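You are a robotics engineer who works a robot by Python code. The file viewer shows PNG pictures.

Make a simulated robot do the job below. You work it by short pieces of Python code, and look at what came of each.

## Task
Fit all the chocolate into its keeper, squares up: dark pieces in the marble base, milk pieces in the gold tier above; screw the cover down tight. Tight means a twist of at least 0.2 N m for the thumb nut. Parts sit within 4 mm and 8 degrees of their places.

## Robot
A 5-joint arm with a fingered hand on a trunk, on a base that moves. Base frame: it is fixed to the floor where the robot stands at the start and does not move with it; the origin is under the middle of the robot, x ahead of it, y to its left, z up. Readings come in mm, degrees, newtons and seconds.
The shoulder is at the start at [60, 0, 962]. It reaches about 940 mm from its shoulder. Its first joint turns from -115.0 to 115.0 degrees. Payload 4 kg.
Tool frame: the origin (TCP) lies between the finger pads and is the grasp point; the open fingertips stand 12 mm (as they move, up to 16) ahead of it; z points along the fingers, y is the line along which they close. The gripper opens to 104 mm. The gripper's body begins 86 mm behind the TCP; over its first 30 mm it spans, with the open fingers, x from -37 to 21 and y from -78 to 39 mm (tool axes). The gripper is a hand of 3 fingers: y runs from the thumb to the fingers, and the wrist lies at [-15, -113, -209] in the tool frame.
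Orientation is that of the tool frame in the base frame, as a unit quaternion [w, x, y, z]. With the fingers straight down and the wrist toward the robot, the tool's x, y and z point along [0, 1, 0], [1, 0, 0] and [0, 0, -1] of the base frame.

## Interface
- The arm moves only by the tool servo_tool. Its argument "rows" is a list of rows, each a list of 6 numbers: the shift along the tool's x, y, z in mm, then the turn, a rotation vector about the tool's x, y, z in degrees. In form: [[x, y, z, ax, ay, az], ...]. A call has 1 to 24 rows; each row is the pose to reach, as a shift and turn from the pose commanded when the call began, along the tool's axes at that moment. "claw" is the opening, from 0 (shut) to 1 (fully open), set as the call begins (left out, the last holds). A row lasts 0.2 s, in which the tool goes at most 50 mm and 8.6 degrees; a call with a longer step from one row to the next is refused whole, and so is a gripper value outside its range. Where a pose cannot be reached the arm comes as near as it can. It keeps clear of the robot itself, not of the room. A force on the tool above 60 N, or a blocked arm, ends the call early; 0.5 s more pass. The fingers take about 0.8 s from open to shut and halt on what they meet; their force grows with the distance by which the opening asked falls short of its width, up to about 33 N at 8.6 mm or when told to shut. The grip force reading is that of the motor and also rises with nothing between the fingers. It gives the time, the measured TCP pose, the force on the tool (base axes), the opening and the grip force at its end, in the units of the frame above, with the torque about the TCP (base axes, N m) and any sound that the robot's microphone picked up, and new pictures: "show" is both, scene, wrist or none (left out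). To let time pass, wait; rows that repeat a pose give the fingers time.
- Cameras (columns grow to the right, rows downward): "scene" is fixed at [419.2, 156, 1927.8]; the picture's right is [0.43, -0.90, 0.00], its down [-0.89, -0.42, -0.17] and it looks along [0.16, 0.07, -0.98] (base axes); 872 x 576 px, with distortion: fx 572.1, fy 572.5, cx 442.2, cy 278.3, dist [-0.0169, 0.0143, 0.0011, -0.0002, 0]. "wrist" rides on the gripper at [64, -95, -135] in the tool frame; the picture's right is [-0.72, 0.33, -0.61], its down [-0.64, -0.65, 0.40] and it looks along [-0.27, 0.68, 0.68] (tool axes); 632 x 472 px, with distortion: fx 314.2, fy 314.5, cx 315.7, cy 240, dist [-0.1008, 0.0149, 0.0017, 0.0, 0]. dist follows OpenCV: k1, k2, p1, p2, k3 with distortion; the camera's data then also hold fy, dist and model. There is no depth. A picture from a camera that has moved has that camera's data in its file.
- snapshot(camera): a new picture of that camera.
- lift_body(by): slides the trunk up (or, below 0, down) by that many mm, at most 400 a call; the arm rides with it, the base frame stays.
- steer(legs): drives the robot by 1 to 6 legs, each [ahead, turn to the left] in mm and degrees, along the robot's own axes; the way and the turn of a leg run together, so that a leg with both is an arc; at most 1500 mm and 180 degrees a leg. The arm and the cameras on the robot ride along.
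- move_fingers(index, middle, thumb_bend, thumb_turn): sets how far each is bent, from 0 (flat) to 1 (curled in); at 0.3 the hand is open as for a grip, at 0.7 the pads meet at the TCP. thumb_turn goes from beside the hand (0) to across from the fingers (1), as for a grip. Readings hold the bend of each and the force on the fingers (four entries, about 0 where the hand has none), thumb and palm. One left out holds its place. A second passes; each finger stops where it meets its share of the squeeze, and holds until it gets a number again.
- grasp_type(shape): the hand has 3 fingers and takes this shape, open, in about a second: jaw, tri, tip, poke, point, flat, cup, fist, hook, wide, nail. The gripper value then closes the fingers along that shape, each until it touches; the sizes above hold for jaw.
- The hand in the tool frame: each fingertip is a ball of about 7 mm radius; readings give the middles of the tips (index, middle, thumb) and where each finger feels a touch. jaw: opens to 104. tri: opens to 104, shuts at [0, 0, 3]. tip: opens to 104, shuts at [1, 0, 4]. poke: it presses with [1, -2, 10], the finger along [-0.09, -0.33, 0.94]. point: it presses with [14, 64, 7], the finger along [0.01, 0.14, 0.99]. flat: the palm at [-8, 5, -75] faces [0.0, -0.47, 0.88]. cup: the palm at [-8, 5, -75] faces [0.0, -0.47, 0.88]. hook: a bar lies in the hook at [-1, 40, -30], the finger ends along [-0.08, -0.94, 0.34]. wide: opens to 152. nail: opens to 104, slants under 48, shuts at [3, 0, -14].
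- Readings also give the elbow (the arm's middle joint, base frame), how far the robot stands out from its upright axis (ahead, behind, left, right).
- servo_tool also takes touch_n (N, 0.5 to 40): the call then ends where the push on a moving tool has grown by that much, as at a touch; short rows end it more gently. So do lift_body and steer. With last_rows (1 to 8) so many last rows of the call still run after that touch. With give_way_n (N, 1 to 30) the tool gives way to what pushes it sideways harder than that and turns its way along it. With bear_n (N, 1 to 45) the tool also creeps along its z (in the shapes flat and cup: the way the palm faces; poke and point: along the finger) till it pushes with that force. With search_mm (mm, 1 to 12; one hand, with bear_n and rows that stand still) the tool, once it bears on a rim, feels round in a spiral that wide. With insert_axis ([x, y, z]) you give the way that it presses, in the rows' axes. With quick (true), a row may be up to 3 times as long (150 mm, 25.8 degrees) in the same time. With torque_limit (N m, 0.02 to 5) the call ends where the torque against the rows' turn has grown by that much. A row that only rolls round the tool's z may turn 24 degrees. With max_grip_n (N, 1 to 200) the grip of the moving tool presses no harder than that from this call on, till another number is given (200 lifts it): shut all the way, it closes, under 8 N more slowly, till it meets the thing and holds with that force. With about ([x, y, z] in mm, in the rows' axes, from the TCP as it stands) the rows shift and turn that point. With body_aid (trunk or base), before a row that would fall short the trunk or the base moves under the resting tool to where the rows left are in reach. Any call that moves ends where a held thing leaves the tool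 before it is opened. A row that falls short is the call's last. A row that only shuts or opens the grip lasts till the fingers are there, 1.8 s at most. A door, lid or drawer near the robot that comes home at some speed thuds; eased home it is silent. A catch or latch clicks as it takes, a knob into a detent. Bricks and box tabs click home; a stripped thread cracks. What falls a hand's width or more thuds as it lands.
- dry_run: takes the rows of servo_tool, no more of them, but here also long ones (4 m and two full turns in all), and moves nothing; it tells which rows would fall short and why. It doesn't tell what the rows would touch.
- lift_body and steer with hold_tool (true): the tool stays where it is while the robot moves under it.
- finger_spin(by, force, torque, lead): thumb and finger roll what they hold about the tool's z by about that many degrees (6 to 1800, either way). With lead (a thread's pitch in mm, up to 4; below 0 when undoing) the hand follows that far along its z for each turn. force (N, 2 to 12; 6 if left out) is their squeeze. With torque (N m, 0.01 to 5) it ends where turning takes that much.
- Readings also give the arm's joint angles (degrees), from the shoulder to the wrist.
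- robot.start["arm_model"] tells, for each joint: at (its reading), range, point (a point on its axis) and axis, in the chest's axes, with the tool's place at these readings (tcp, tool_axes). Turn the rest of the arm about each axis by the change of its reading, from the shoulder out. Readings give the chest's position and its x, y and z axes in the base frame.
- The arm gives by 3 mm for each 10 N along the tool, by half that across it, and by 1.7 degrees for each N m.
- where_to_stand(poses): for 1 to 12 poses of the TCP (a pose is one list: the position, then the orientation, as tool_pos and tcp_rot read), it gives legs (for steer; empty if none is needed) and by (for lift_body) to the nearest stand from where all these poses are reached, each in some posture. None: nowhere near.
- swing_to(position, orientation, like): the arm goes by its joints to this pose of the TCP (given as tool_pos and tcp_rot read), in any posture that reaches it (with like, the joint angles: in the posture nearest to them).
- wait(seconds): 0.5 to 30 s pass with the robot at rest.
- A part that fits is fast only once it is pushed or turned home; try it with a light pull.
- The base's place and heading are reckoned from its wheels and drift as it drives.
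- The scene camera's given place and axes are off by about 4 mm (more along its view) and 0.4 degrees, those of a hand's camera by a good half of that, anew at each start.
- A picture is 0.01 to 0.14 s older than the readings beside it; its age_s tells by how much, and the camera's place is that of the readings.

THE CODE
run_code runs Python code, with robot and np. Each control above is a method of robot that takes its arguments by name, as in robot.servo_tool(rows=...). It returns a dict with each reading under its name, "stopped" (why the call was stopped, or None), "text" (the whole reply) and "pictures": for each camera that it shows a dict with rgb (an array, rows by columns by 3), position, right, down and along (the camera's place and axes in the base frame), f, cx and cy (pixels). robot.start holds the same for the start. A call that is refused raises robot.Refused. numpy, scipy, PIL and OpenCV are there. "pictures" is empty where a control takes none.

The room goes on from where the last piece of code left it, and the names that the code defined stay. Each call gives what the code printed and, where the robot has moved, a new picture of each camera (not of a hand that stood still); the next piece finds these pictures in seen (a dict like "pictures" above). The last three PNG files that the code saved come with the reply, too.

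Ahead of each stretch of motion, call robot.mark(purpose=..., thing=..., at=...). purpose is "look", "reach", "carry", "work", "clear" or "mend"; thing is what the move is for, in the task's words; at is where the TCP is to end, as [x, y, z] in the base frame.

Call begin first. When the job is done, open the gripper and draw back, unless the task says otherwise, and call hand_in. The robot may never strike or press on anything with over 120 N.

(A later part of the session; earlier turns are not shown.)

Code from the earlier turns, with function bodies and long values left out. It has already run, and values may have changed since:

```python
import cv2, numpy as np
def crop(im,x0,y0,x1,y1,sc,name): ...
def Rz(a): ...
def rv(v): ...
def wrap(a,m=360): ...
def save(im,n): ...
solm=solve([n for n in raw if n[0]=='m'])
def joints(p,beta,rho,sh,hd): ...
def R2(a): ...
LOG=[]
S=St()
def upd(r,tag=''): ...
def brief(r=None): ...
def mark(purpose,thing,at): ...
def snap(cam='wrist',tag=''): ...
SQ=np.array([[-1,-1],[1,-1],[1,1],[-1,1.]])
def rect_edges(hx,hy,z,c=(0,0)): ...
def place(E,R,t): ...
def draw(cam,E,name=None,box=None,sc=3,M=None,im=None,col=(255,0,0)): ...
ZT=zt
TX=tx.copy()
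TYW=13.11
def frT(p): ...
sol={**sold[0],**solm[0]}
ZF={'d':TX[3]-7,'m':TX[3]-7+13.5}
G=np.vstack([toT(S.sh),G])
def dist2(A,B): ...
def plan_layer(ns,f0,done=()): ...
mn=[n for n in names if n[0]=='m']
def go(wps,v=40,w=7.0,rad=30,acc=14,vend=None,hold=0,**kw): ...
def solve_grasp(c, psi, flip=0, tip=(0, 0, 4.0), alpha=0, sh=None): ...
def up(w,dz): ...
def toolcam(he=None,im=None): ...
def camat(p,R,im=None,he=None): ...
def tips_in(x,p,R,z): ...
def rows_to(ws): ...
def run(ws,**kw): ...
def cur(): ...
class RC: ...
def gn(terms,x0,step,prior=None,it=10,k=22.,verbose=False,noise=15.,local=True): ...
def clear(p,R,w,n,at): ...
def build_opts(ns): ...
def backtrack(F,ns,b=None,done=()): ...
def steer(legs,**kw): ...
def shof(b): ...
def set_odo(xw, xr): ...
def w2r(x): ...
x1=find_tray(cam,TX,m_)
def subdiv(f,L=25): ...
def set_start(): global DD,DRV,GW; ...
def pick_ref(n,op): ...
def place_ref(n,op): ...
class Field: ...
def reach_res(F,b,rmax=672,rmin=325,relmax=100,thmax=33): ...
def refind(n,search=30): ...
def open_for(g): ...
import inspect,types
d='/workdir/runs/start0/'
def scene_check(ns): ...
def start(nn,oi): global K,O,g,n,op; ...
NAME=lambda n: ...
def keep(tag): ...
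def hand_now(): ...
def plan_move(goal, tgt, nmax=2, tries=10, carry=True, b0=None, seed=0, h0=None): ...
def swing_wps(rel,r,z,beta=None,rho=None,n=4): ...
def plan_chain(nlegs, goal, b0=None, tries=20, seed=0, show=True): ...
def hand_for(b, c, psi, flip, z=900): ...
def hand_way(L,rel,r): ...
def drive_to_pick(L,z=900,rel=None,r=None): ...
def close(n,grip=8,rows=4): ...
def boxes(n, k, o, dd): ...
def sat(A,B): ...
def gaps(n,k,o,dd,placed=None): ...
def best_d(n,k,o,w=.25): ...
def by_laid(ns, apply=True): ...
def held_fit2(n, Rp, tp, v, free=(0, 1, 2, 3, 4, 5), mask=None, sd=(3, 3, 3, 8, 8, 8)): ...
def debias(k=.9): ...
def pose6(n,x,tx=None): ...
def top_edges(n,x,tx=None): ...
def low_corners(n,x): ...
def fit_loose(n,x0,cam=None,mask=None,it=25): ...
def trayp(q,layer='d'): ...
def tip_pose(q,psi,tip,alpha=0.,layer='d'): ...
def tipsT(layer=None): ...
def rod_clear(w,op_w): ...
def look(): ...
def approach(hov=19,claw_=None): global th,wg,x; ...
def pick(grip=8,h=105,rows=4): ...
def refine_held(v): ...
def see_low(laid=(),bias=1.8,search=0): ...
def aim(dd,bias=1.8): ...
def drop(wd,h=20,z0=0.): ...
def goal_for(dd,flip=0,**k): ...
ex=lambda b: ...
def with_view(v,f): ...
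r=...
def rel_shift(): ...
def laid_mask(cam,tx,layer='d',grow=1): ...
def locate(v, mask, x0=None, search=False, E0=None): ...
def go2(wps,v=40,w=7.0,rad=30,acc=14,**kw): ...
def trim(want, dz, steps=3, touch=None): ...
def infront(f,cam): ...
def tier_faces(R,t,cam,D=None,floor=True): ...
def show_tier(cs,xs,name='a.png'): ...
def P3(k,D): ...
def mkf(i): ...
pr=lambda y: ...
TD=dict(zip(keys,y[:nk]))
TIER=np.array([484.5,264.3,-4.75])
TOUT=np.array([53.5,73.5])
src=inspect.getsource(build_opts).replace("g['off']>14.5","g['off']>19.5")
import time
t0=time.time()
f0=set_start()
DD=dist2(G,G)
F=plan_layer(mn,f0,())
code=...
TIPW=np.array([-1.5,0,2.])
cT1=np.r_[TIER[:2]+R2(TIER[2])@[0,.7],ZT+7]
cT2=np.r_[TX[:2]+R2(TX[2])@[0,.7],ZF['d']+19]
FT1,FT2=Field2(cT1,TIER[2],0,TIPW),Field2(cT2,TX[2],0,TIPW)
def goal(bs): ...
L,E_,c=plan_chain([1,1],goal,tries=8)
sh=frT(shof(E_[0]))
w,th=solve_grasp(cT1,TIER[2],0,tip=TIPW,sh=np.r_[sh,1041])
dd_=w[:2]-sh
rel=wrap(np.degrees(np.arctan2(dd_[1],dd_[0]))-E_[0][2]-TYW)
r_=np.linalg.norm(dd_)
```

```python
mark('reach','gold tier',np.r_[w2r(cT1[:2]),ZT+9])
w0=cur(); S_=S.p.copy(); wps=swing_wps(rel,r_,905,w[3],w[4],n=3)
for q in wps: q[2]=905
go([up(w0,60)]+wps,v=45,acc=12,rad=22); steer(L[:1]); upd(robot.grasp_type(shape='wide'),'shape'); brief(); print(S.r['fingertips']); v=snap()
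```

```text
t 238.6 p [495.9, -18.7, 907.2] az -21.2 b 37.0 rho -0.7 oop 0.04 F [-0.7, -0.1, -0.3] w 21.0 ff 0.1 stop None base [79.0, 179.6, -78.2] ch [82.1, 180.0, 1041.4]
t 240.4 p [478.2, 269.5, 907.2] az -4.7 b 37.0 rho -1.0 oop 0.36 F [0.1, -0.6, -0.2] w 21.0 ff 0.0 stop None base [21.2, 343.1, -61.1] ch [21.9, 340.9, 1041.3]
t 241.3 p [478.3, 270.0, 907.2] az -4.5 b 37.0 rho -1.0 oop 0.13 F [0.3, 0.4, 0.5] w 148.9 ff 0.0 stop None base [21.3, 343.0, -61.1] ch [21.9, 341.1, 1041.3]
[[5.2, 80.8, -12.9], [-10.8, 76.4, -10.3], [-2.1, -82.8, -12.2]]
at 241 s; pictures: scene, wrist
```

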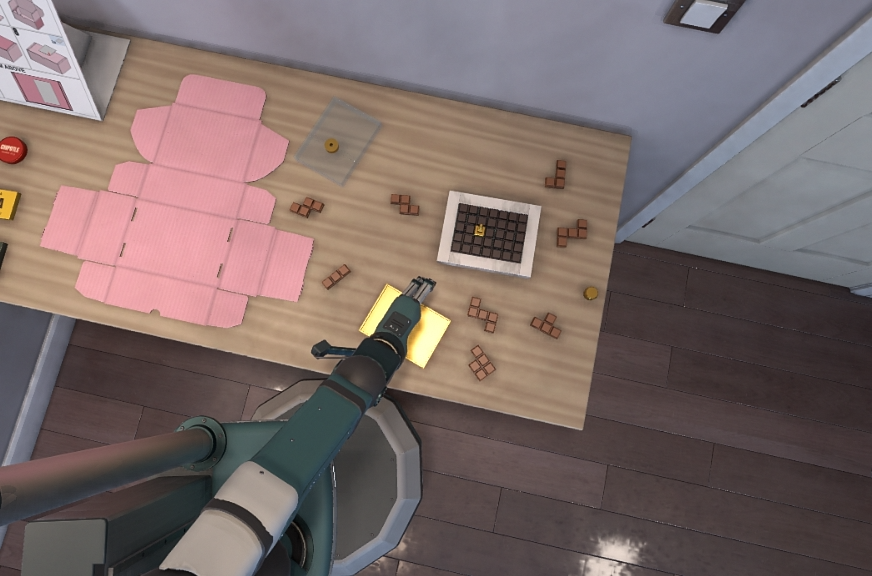

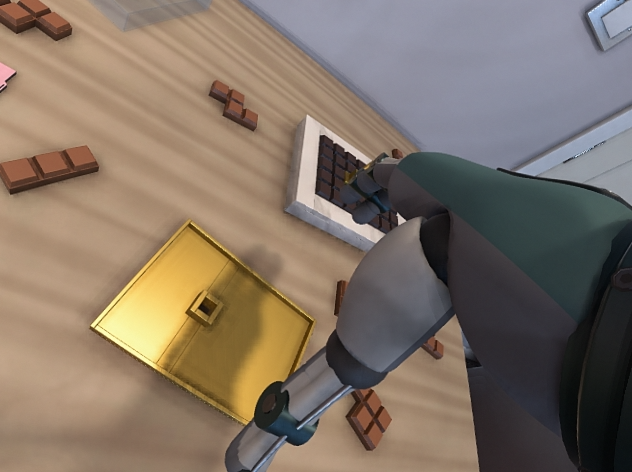

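```python
code='''
def mask_wide(t):
    t=np.array(t); c=toolcam(); m=np.zeros((472,632),np.uint8)
    cv2.fillPoly(m,[np.array([(632,200),(500,160),(408,146),(385,160),(372,185),(378,230),(350,262),(333,292),(330,330),(322,350),(345,392),(388,385),(455,325),(480,400),(560,472),(632,472)])],1)
    def seg(a,b,r0,r1):
        for s in np.linspace(0,1,12):
            X=np.array(a)*(1-s)+np.array(b)*s; p=c.proj(X); cv2.circle(m,tuple(int(round(v)) for v in p),int(np.ceil((r0*(1-s)+r1*s)*c.f/((X-c.t)@c.R[:,2])+2)),1,-1)
    mp=np.array([0,-38,-52.]); ip=t[2]+(mp-t[2])*.42+[0,-3,0]
    seg(t[2],ip,9.5,11); seg(ip,mp,11,12); seg(ip+[3,0,0],ip-[3,0,0],13,13)
    for k in (0,1): seg(t[k],[t[k][0],t[k][1]*.5+32,-40],10,12); seg([t[k][0],t[k][1]*.5+32,-40],[t[k][0],45,-75],12,12)
    return m==0
def fit_tier(cam,x0,mask,wide=False):
    f=lambda x,cc:tier_faces(Rz(x[2]),np.r_[x[:2],x[3]],cc); x=np.array(x0,float); z0=x[3]
    E=lambda y:place(rect_edges(TOUT[0],TOUT[1],TD['H']),Rz(y[2]),np.r_[y[:2],y[3]])
    if wide:
        I=cam.im.astype(np.float32); gold=((I[...,0]-I[...,2])/(I[...,0]+15)>.5)&(I[...,1]>.68*I[...,0]); best=None
        for a in (-2,0,2):
            for dx in np.arange(-wide,wide+.1,2):
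                for dy in np.arange(-wide,wide+.1,2):
                    y=x+[dx,dy,a,0]; q=np.c_[SQ*TOUT,np.full(4,5.)]; P_=np.vstack([subdiv(q*[1-k/53,1-k/73,1],8) for k in (4,)]); Q=subdiv(q*[1+4/53,1+4/73,1],8); sc=0
                    for W,sg in ((P_,1),(Q,-1)):
                        p=cam.proj(W@Rz(y[2]).T+np.r_[y[:2],y[3]]).round().astype(int); ok=(p[:,0]>=0)&(p[:,0]<632)&(p[:,1]>=0)&(p[:,1]<472); p=p[ok]; sc+=sg*((gold[p[:,1],p[:,0]]-.5)*mask[p[:,1],p[:,0]]).sum()
                    if best is None or sc>best[0]: best=(sc,y)
        x=best[1]
    for m,idx in ((4,[0,1,2]),(4,[0,1,2,3])):
        T=RC(cam,f,x,mask=mask,m=m,ss=4); x,sd,c=gn([(T,idx)],x,[.25,.25,.2,.3],it=15,k=30,prior=lambda y:(y[3:]-z0)/2)
    S.T=T; S.fx=x; return x,c
'''
open(d+'lib32.py','w').write(code); exec(code)
cam=camat(S.p,S.R,v.im); m_=mask_wide(S.r['fingertips']); x0=w2r(np.r_[TIER,ZT]); xt,c=fit_tier(cam,x0,m_,wide=14); print(xt-x0,c); save(S.T.pic(xt,2),'b.png')
```

```text
[ 0.86  4.18 -0.36  0.61] 5.440306075046745
at 241 s; pictures: b.png
```

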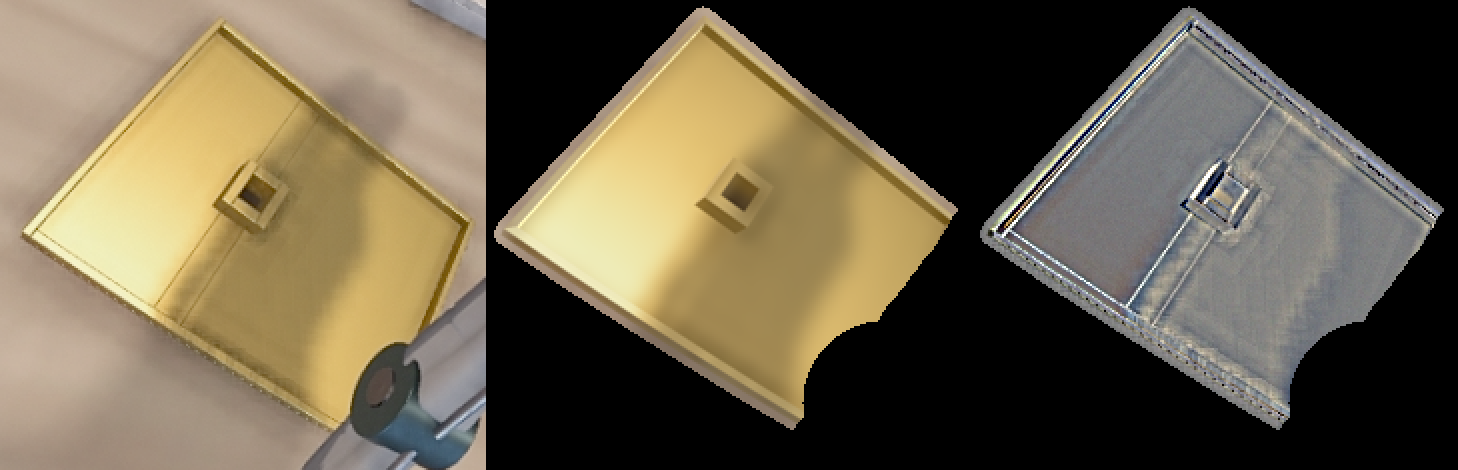

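```python
res=[]
for dy in (-4,-2,2,4):
    x_,c=fit_tier(cam,xt+np.r_[R2(xt[2])@[0,dy],0,0],m_); res.append((c,x_)); print(dy,x_-x0,c)
xt=min(res,key=lambda r:r[0])[1]
def wire(cam,F,name,box=None,sc=3): return draw(cam,[(f[i],f[(i+1)%len(f)]) for f,k in F for i in range(len(f))],name,box,sc)
wire(cam,tier_faces(Rz(xt[2]),np.r_[xt[:2],xt[3]],cam,floor=False),'a.png',(70,200,350,472),4);
```

```text
-4 [ 0.78  0.97 -0.39  0.31] 5.650375588277523
-2 [ 0.99  2.8  -0.26  0.17] 4.847170628559036
2 [ 0.99  4.9  -0.4   0.41] 5.359810109312729
4 [ 1.    4.93 -0.37  0.41] 5.330083376016027
at 241 s; pictures: a.png
```

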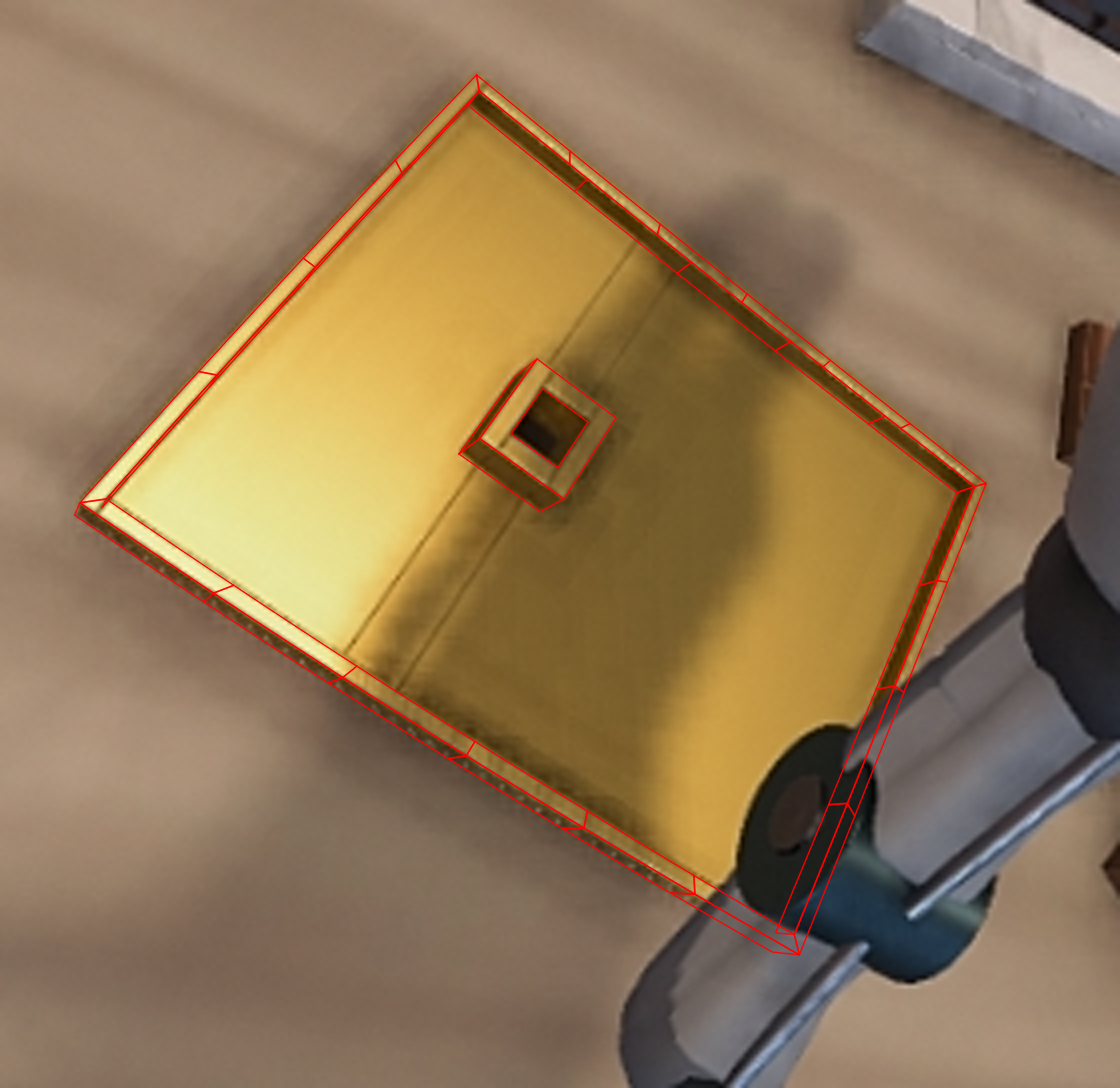

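```python
set_odo(np.r_[TIER,ZT],xt)
def tier_grip(xt,tip,alpha=0,h=7.): return solve_grasp(np.r_[xt[:2]+R2(xt[2])@[0,.7],xt[3]+h],xt[2],0,tip=tip,alpha=alpha)
wg,th=tier_grip(xt,TIPW); print(wg,th)
go([up(wg,60),up(wg,17)],v=28,rad=25,acc=9,claw=121/150,hold=0); v=snap(); cam=camat(S.p,S.R,v.im); m_=mask_wide(S.r['fingertips']); x2,c=fit_tier(cam,xt,m_); print(x2-xt,c,S.r['fingertips'],tips_in(x2,S.p,S.R,x2[3]))
o=wire(cam,tier_faces(Rz(x2[2]),np.r_[x2[:2],x2[3]],cam,floor=False),None,(100,130,450,472),3); o[::2,::2][~cv2.resize(m_[130:472,100:450].astype(np.uint8),None,fx=3,fy=3,interpolation=0)[::2,::2].astype(bool),2]=255; save(o,'a.png')
```

```text
[480.73 274.79 807.63  37.    -0.75] -0.45137526431757885
t 243.0 p [481.9, 275.1, 825.1] az -3.8 b 36.8 rho -0.8 oop 0.20 F [0.3, -0.3, 0.6] w 124.2 ff 0.1 stop None base [21.3, 343.0, -61.1] ch [22.0, 341.1, 1041.3]
[ 0.02  0.55 -0.01  1.67] 4.709946652732305 [[6.4, 68.2, -2.5], [-10.5, 69.2, -1.9], [0.1, -69.2, -3.8]] [[ 69.35   8.61  27.06]
 [ 70.39  -8.29  26.56]
 [-68.03   2.01  28.77]]
at 243 s; pictures: scene, wrist, a.png
```

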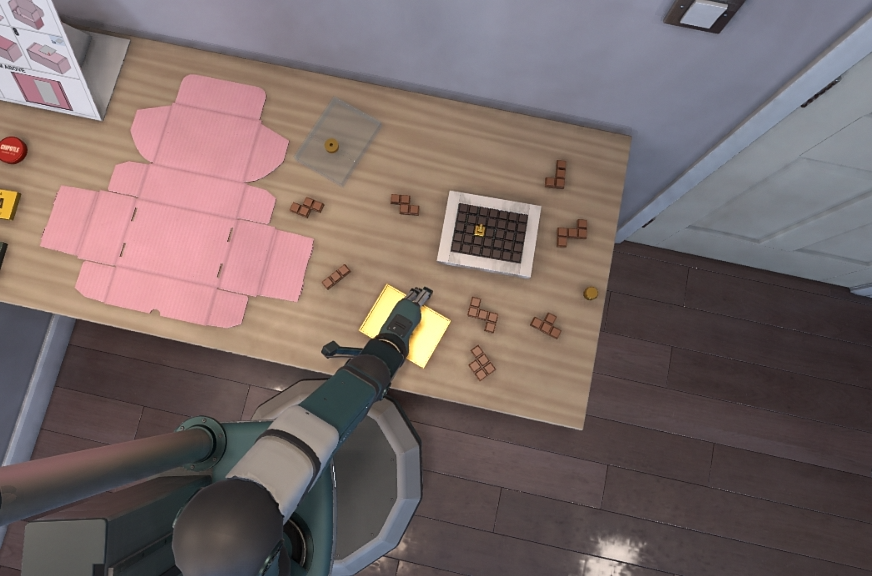

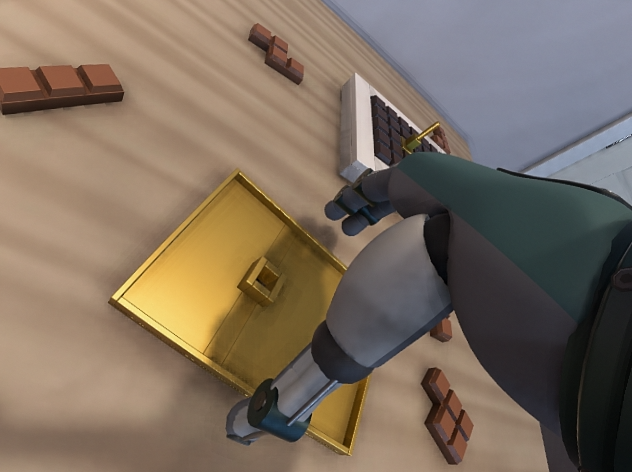

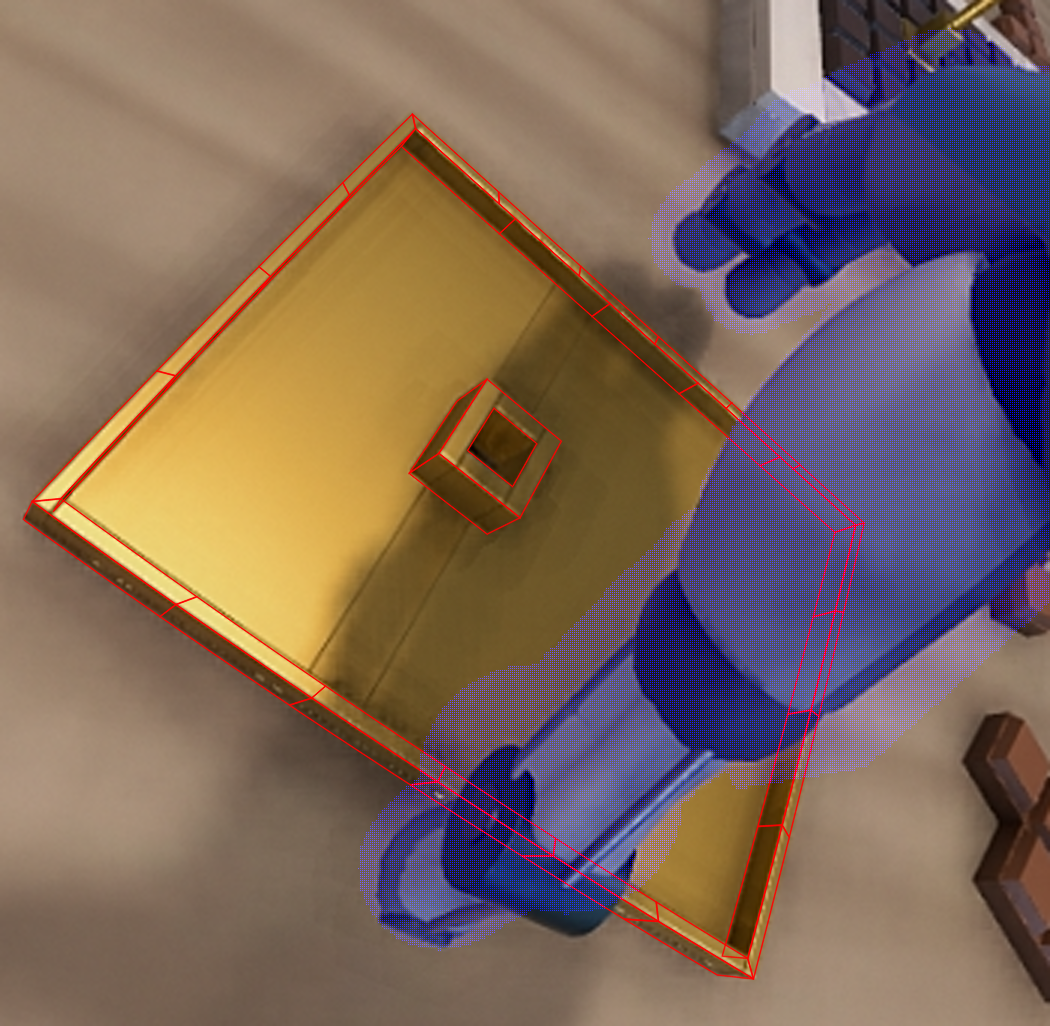

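```python
xt=x2; tipw=np.array([-1.2,-.3,1.0]); wg,th=tier_grip(xt,tipw,alpha=-.7); print(wg-cur())
w0=cur(); ws=[]
for t in (.25,.5,.75,1): w=w0+(up(wg,3)-w0)*min(1,t*1.7); w[2]=w0[2]+(wg[2]+3-w0[2])*t; ws.append(w)
ws+=[up(wg,z) for z in np.arange(2.2,-3.1,-.8)]; ws.append(up(ws[-1],1.2))
r=robot.servo_tool(rows=rows_to(ws),touch_n=2.0,last_rows=1,claw=111.5/150); upd(r,'touch'); print(S.p[2]-wg[2],r['force'],r['finger forces'],r['touch'],r['stopped'],r['width'],r['fingertips']); print(tips_in(xt,S.p,S.R,xt[3]))
```

```text
[ -0.88  -0.09 -16.79   0.85   0.11]
Traceback (most recent call last):
  File "code159", line 5, in <module>
    r=robot.servo_tool(rows=rows_to(ws),touch_n=2.0,last_rows=1,claw=111.5/150); upd(r,'touch'); print(S.p[2]-wg[2],r['force'],r['finger forces'],r['touch'],r['stopped'],r['width'],r['fingertips']); print(tips_in(xt,S.p,S.R,xt[3]))
                                                                                                                                                  ~^^^^^^^^^
KeyError: 'touch'
at 246 s; pictures: scene, wrist
```

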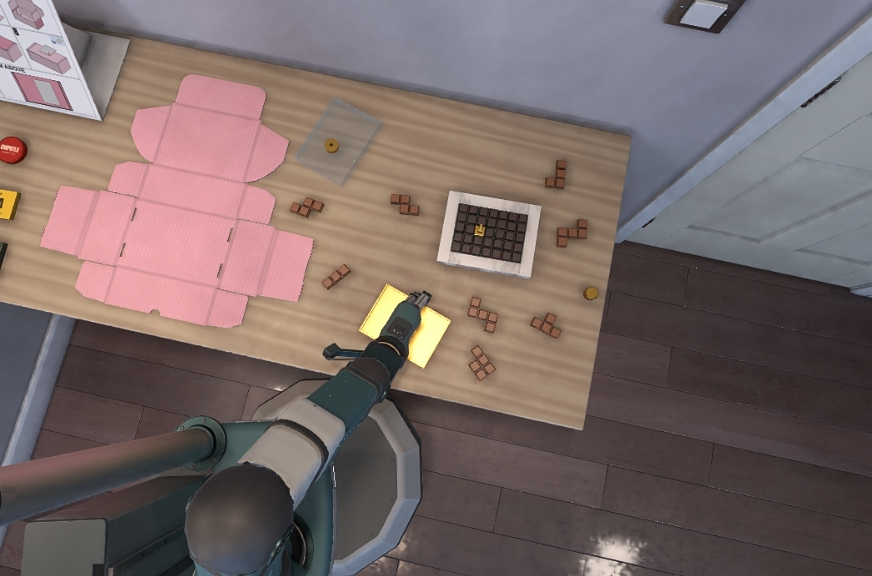

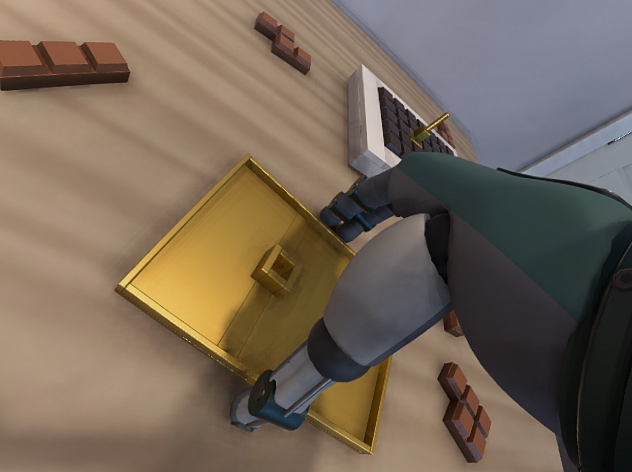

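```python
print(S.p[2]-wg[2],r['force'],r['finger forces'],r['stopped'],r['width'],r['fingertips']); v=snap(); cam=camat(S.p,S.R,v.im); m_=mask_wide(S.r['fingertips']); x2,c=fit_tier(cam,xt,m_); print(x2-xt,c); print(tips_in(x2,S.p,S.R,x2[3]))
```

```text
0.3878847954226785 [0.2, 0.4, 0.2] [0.0, 0.0, 0.1, 0.0, 0.1, 0.1] None 113.7 [[5.4, 63.5, 0.4], [-10.4, 64.5, 1.5], [0.2, -63.9, -1.2]]
[ 1.49  0.14  0.01 -1.11] 5.277463573647738
[[ 59.89   7.1    9.79]
 [ 60.89  -8.71   8.79]
 [-67.53   1.98   9.96]]
at 246 s; pictures: none, as the robot has not moved
```

```python
import os,glob
print(d, sorted(os.listdir(d))[:80])
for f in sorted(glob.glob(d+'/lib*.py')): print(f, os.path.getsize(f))
print(x2)
print(cur())
```

```text
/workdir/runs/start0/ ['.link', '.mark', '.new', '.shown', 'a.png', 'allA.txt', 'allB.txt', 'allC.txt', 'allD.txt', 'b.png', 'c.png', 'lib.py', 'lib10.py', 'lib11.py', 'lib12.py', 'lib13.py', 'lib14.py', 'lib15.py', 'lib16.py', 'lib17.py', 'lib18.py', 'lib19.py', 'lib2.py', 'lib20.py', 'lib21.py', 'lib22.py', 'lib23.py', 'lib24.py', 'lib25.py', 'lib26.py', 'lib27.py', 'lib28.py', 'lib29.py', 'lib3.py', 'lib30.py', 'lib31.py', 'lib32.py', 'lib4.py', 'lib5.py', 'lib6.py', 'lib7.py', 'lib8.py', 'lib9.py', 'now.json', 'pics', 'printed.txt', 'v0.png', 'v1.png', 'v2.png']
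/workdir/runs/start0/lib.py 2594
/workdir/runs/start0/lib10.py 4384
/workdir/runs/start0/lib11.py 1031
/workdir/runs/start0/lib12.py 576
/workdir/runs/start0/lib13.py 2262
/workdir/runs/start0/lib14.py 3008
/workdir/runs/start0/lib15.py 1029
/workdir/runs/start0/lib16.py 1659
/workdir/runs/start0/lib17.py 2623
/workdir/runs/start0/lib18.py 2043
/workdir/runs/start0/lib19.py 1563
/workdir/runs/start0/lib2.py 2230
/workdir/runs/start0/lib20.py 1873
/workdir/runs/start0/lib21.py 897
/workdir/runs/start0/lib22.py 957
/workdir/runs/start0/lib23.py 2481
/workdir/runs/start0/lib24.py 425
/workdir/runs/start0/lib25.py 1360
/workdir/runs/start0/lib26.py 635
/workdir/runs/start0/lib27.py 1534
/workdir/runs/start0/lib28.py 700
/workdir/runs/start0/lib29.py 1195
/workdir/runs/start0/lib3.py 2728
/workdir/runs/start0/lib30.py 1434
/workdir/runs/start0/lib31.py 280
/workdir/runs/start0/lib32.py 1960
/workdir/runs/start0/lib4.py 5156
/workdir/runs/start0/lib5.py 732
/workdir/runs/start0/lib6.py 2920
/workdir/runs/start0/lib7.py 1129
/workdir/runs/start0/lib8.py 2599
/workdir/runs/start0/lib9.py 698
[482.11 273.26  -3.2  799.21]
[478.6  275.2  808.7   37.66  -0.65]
at 246 s; pictures: none, as the robot has not moved
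```

```python
import inspect
v=snap(); crop(v.im,0,0,632,472,2,'a.png'); sc_=robot.snapshot(camera='scene')['pictures']['scene']; crop(sc_['rgb'],150,0,750,450,2,'b.png'); print(S.r['text'])
```

```text
time_s: 245.8
tool_pos: [478.6, 275.2, 808.7]
tcp_rot: [0.006, 0.727, 0.687, 0.002]
force: [0.2, 0.4, 0.2]
torque: [0.01, -0.02, -0.01]
width: 113.7
finger_force: 0.1
shape: wide
bend: [0.28, 0.28, 0.2, 0.97]
finger forces: [0.0, 0.0, 0.1, 0.0, 0.1, 0.1]
fingertips: [[5.4, 63.5, 0.4], [-10.4, 64.5, 1.5], [0.2, -63.9, -1.2]]
joint angles: [-57.4, 22.4, 0.0, 139.0, 0.0, -19.1, -0.5]
elbow: [214.6, 276.9, 1342.9]
joints allow a turn about the tool's z of: [0.0, 0.0]
a touch in row 9; it went on from row 12
trunk travel left (down, up): [-555.0, 435.0]
robot x, y, heading: [21.3, 343.0, -61.1]
stands out: [337.0, 286.0, 436.0, 326.0]
chest position: [21.9, 341.1, 1041.3]
chest axes: [[0.4836, -0.8753, 0.0], [0.8753, 0.4836, -0.0002], [0.0001, 0.0001, 1.0]]
at 246 s; pictures: a.png, b.png
```

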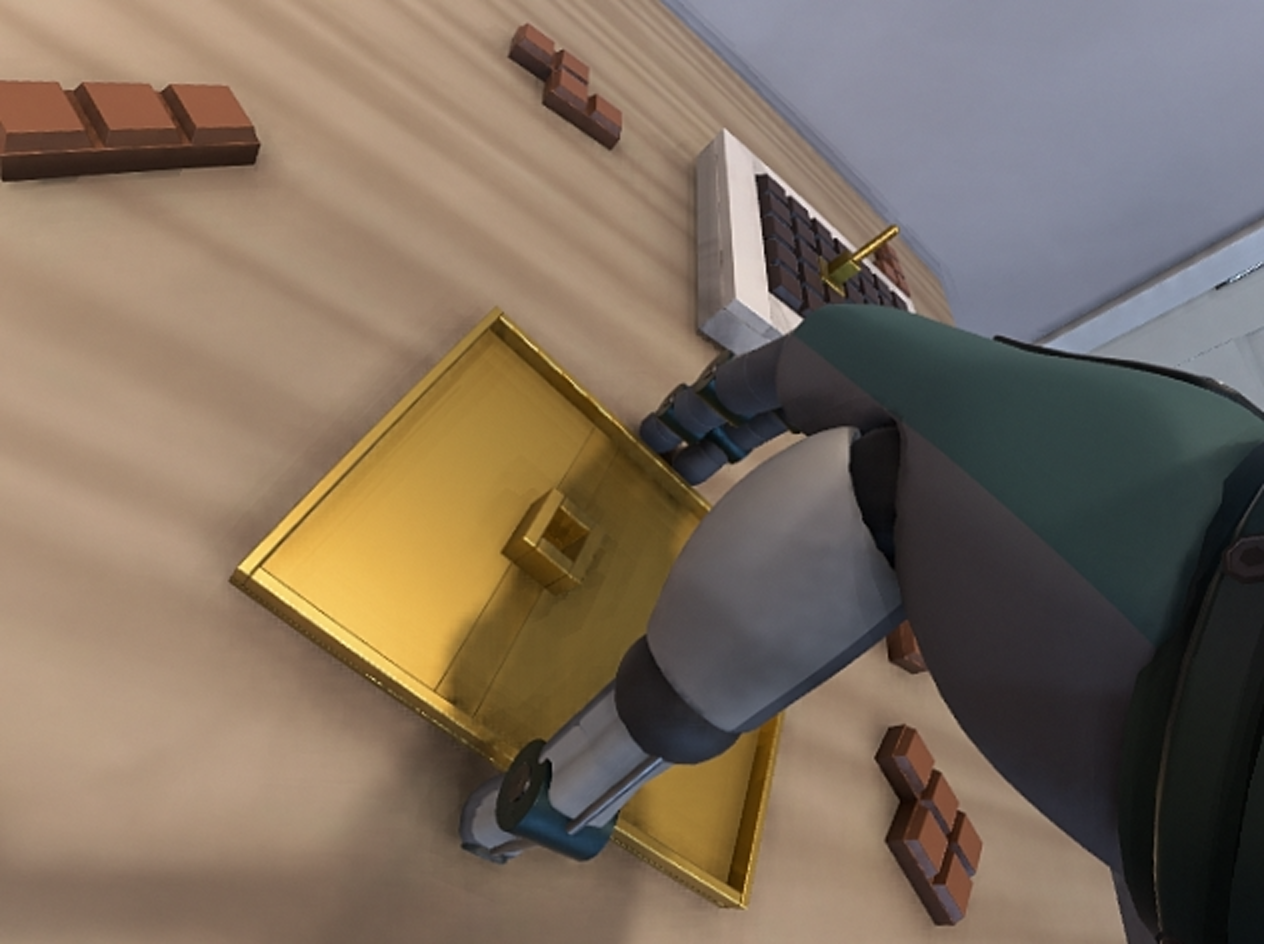

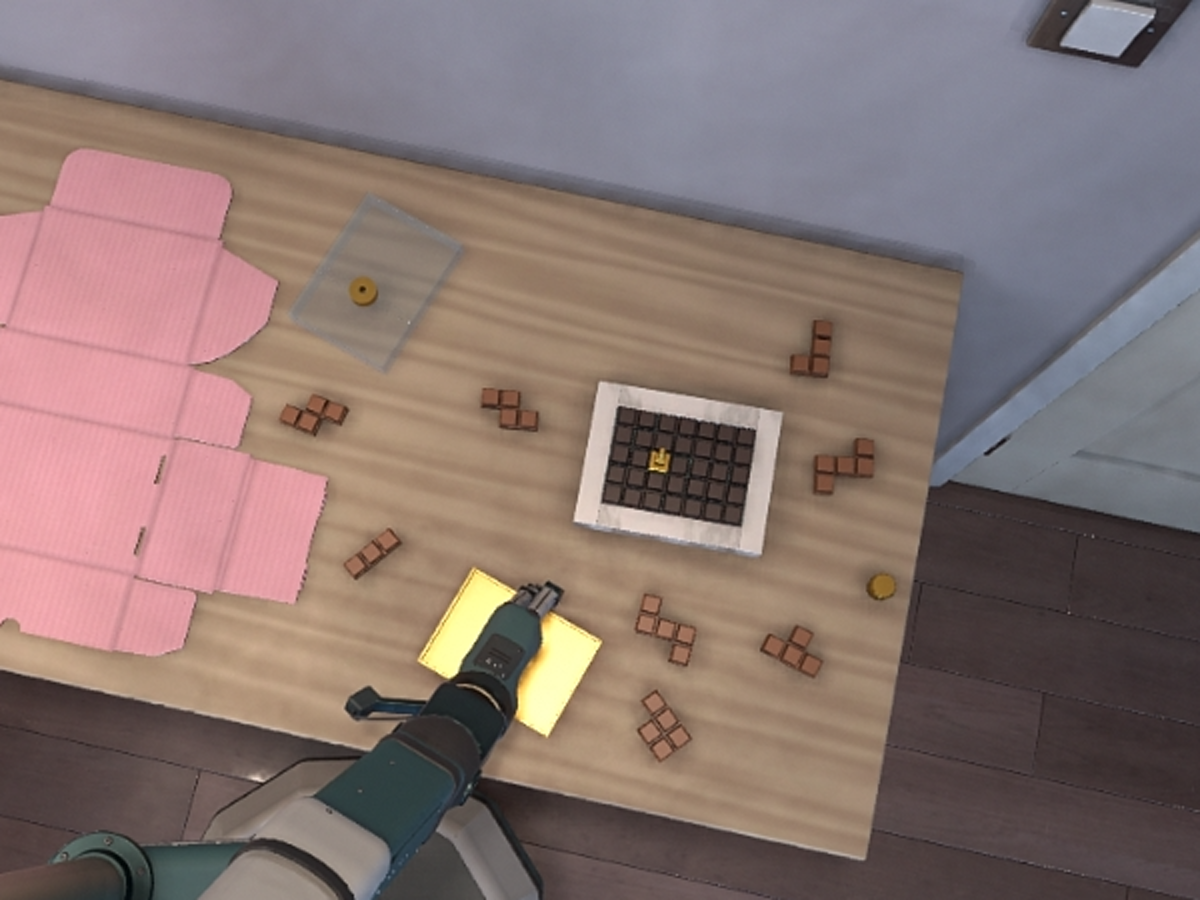

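```python
try: print(x1)
except Exception as e: print(e)
print(LOG[-2][1]['text'][:700])
crop(v.im,290,170,390,270,10,'a.png'); crop(v.im,200,340,340,460,8,'b.png')
import linecache
ks=[k for k in linecache.cache if not k.endswith('.py')]; print(ks[-8:])
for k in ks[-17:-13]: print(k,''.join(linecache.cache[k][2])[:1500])
```

```text
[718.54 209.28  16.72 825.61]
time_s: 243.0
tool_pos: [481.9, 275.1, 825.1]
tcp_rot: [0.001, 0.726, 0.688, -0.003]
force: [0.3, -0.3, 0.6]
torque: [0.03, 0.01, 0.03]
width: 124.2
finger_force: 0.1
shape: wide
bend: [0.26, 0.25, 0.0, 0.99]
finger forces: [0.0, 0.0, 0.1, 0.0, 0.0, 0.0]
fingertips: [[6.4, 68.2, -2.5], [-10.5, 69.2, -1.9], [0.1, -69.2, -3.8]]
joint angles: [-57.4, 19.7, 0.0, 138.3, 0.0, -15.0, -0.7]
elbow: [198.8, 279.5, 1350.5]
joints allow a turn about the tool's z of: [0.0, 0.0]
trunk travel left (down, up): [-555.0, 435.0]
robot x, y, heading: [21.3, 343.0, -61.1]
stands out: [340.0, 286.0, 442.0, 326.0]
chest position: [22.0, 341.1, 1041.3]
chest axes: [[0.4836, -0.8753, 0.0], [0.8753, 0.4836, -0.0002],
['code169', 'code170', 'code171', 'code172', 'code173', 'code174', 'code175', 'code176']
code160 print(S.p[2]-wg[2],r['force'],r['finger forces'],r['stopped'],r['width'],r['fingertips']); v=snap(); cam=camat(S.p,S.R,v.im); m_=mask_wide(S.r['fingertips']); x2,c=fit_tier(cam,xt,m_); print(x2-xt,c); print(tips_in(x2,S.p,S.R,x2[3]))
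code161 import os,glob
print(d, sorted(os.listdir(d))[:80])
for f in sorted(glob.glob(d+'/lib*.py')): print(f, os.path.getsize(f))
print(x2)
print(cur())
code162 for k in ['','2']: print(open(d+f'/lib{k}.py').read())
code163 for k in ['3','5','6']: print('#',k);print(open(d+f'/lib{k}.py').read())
at 246 s; pictures: a.png, b.png
```

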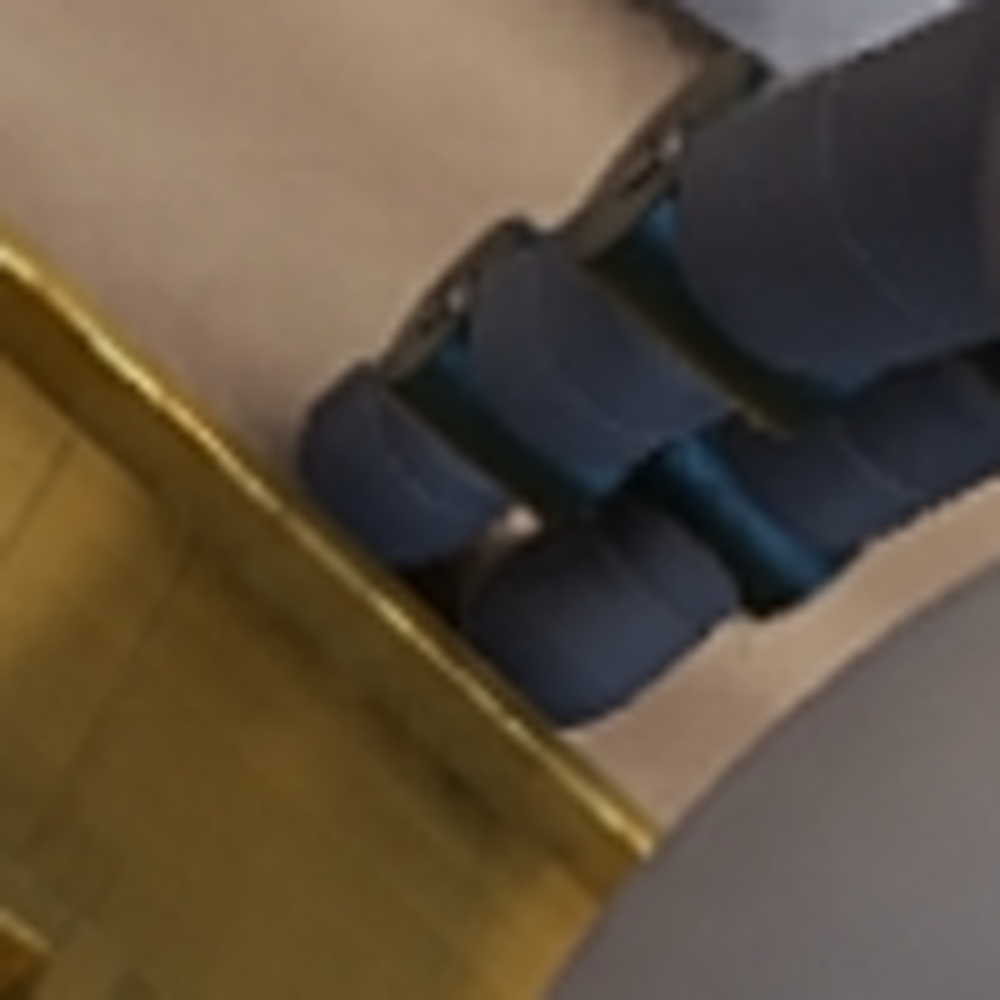

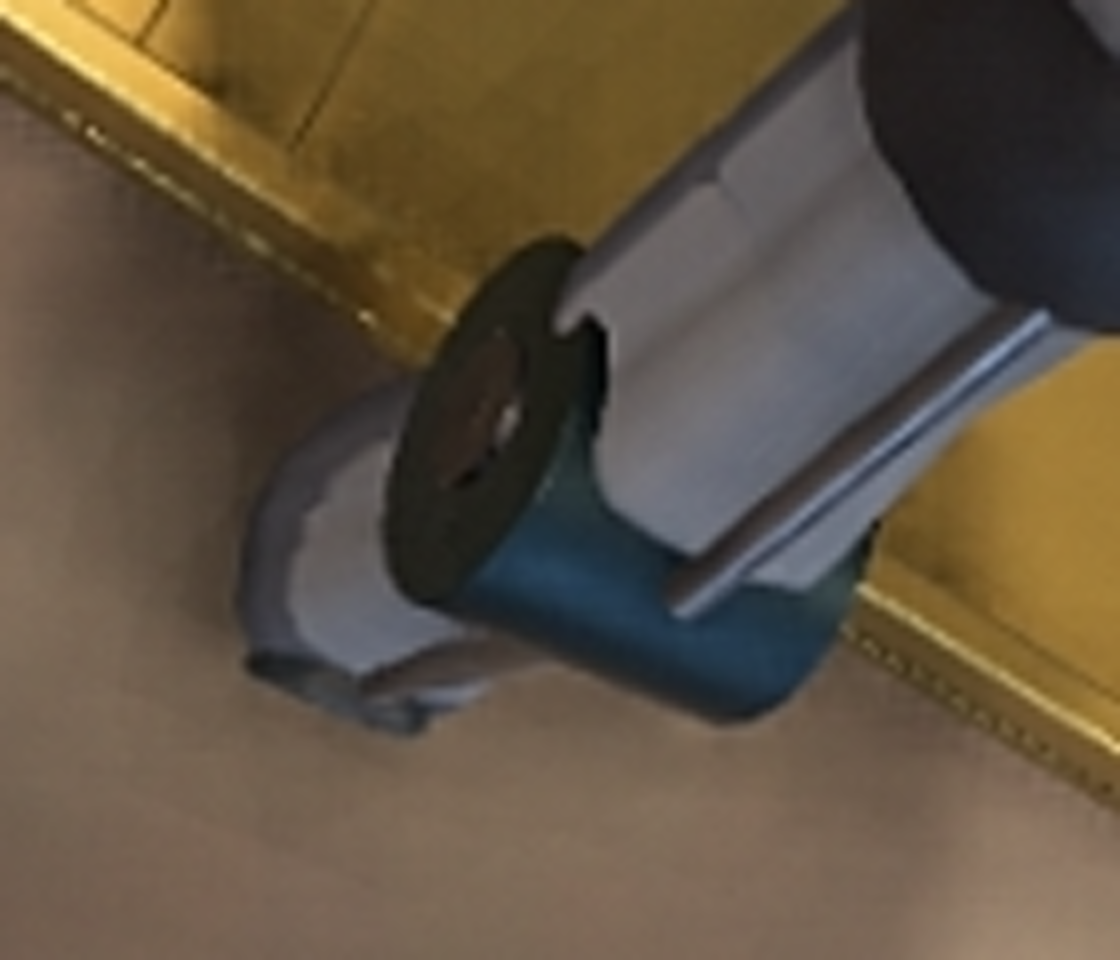

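```python
w0=cur(); e=np.r_[R2(x2[2])@[3.2,0],0,0,0]
r=robot.servo_tool(rows=rows_to([w0+e*.7,w0+e,w0+e,w0+e,w0+e]),claw=0,max_grip_n=20); upd(r,'close'); print(r['text'][:520])
v=snap(); cam=camat(S.p,S.R,v.im); m_=mask_wide(S.r['fingertips']); x3,c=fit_tier(cam,x2,m_); print(x3-x2,c); print(tips_in(x3,S.p,S.R,x3[3]))
```

```text
time_s: 247.1
tool_pos: [483.1, 274.4, 811.2]
tcp_rot: [0.007, 0.727, 0.687, 0.004]
force: [0.8, -0.8, 6.2]
mean force: [0.21, 0.09, 3.55]
torque: [0.05, -0.09, 0.01]
width: 95.0
finger_force: 19.8
shape: wide
bend: [0.31, 0.32, 0.35, 0.97]
finger forces: [16.3, 5.9, 0.0, 0.0, 21.7, 0.0]
fingertips: [[5.9, 56.2, 3.4], [-10.5, 56.2, 3.4], [-0.4, -59.8, 0.9]]
touch: [[5.9, 51.8, 1.6], [-10.9, 51.6, 4.0], [-0.4, -54.3, -1.0]]
joint angles: [-57.5, 22.3, 0.0, 138.6, 0.0, -18.9, -0.4]
elbow: [217.0, 276.5, 1340.6]
joint
[-1.09 -1.13 -0.04 -0.02] 4.62322922207388
[[ 58.19   8.27   9.47]
 [ 58.19  -8.13   9.53]
 [-57.84   1.98  10.18]]
at 247 s; pictures: scene, wrist
```

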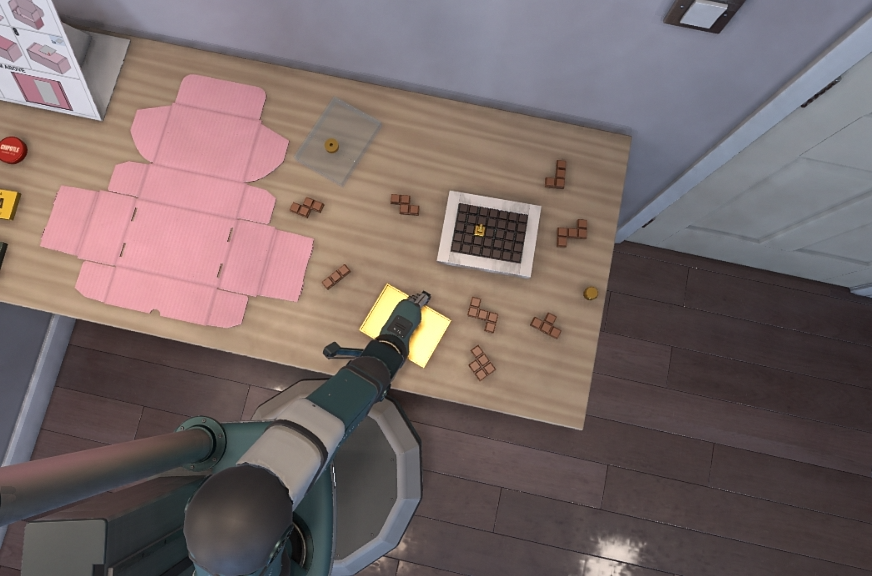

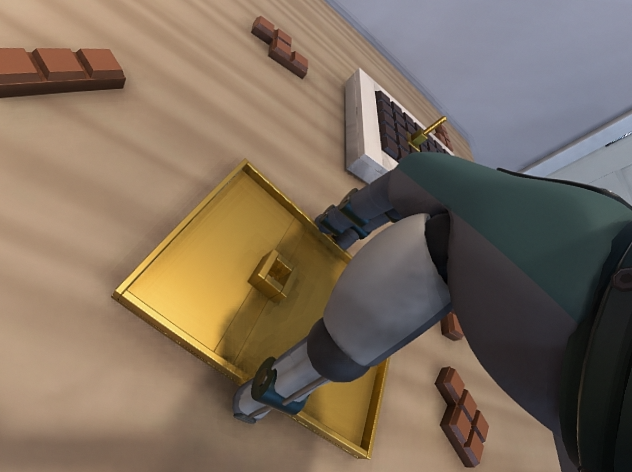

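```python
S.Rp=S.R.T@Rz(x3[2]); S.tp=S.R.T@(np.r_[x3[:2],x3[3]]-S.p); TIERH0=(S.Rp.copy(),S.tp.copy())
def held_tier(v,sd=(3,3,3,5,5,5),it=15,mask=None):
    cam=toolcam(None,v.im); m_=mask_wide(v.rd['fingertips']) if mask is None else mask; Rp,tp=S.Rp,S.tp; P0=tp+Rp@[0,0,9.]
    pose=lambda x:(rv(x[3:])@Rp,rv(x[3:])@(tp-P0)+P0+x[:3]); f=lambda x,c:tier_faces(*pose(x),c); x=np.zeros(6)
    for rep in range(2):
        T=RC(cam,f,x,mask=m_,m=4,ss=4); x,sd_,c=gn([(T,list(range(6)))],x,[.25,.25,.25,.25,.25,.25],it=it,k=30,prior=lambda x:x/np.array(sd))
    S.T=T; S.fx=x; return (*pose(x),x,sd_,c)
mark('carry','gold tier',np.r_[w2r(TX[:2]),TX[3]+17])
w0=cur(); r=run([up(w0,z) for z in (1,4,9,15,20,22,22)]); print(r['text'][:480])
v=snap(); a=held_tier(v); print(a[2],a[3],a[4]); save(S.T.pic(S.fx,2),'b.png')
```

```text
t 248.6 p [481.3, 275.2, 822.1] az -3.8 b 37.7 rho -0.5 oop -0.02 F [-0.6, -0.4, 0.1] w 22.8 ff 20.5 stop stopped in row 6: the held thing left the tool; the commanded pose is now the measured one base [21.3, 343.0, -61.1] ch [21.8, 341.2, 1041.3]
time_s: 248.6
tool_pos: [481.3, 275.2, 822.1]
tcp_rot: [0.006, 0.728, 0.686, 0.002]
force: [-0.6, -0.4, 0.1]
torque: [-0.04, -0.01, -0.04]
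width: 22.8
finger_force: 20.5
shape: wide
bend: [0.71, 0.68, 0.84, 1.0]
finger forces: [0.0, 0.0, 0.0, 0.0, 0.0, 0.0]
fingertips: [[5.7, 8.2, 0.0], [-10.8, 11.9, 0.8], [1.7, -1.7, -2.9]]
joint angles: [-57.5, 20.1, 0.0, 138.7, 0.0, -16.4, -0.4]
elbow: [200.4, 277.4, 1350.6]
joints allow a turn about the tool's z of: [0.0, 0.0]
trunk travel left (down, up): [-555.0, 435.0]
robot x, y, heading: [21.3, 343.0, -61.1]
stands out: [325.0, 286.0, 415.0, 326.0]
chest position: [21.8, 341.2, 1041.3]
chest axes: [[0.4836, -0.8753, 0.0002], [0.8753, 0.4836, 0.0], [0.0, 0.0002, 1.0]]
stopped in row 6: the held thing left the tool; the commanded pose is now the measured one
time_s: 248.6
tool_pos: [481.3, 275.2, 822.1]
tcp_rot: [0.006, 0.728, 0.686, 0.002]
force: [-0.6, -0.4, 0.1]
torque: [-0.04, -0.01, -0.04]
width: 22.8
finger_force: 20.5
shape: wide
bend: [0.71, 0.68, 0.84, 1.0]
finger forces: [0.0, 0.0, 0.0, 0.0, 0.0, 0.0]
fingertips: [[5.7, 8.2, 0.0], [-10.8, 11.9, 0.8], [1.7, -1.7, -2.9]]
joint angles: [-57.5, 20.1, 0.0, 138.7, 0.0, -16.4, -0.4]
elbow: [200.4, 277.4, 1350.6]
joints allow a turn about the tool's z of: [0.0, 0.0]
trunk trave
[0.11 0.69 2.64 1.94 0.71 0.42] [0.01 0.01 0.02 0.02 0.02 0.01] 5.307603537370516
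at 249 s; pictures: scene, wrist, b.png
```

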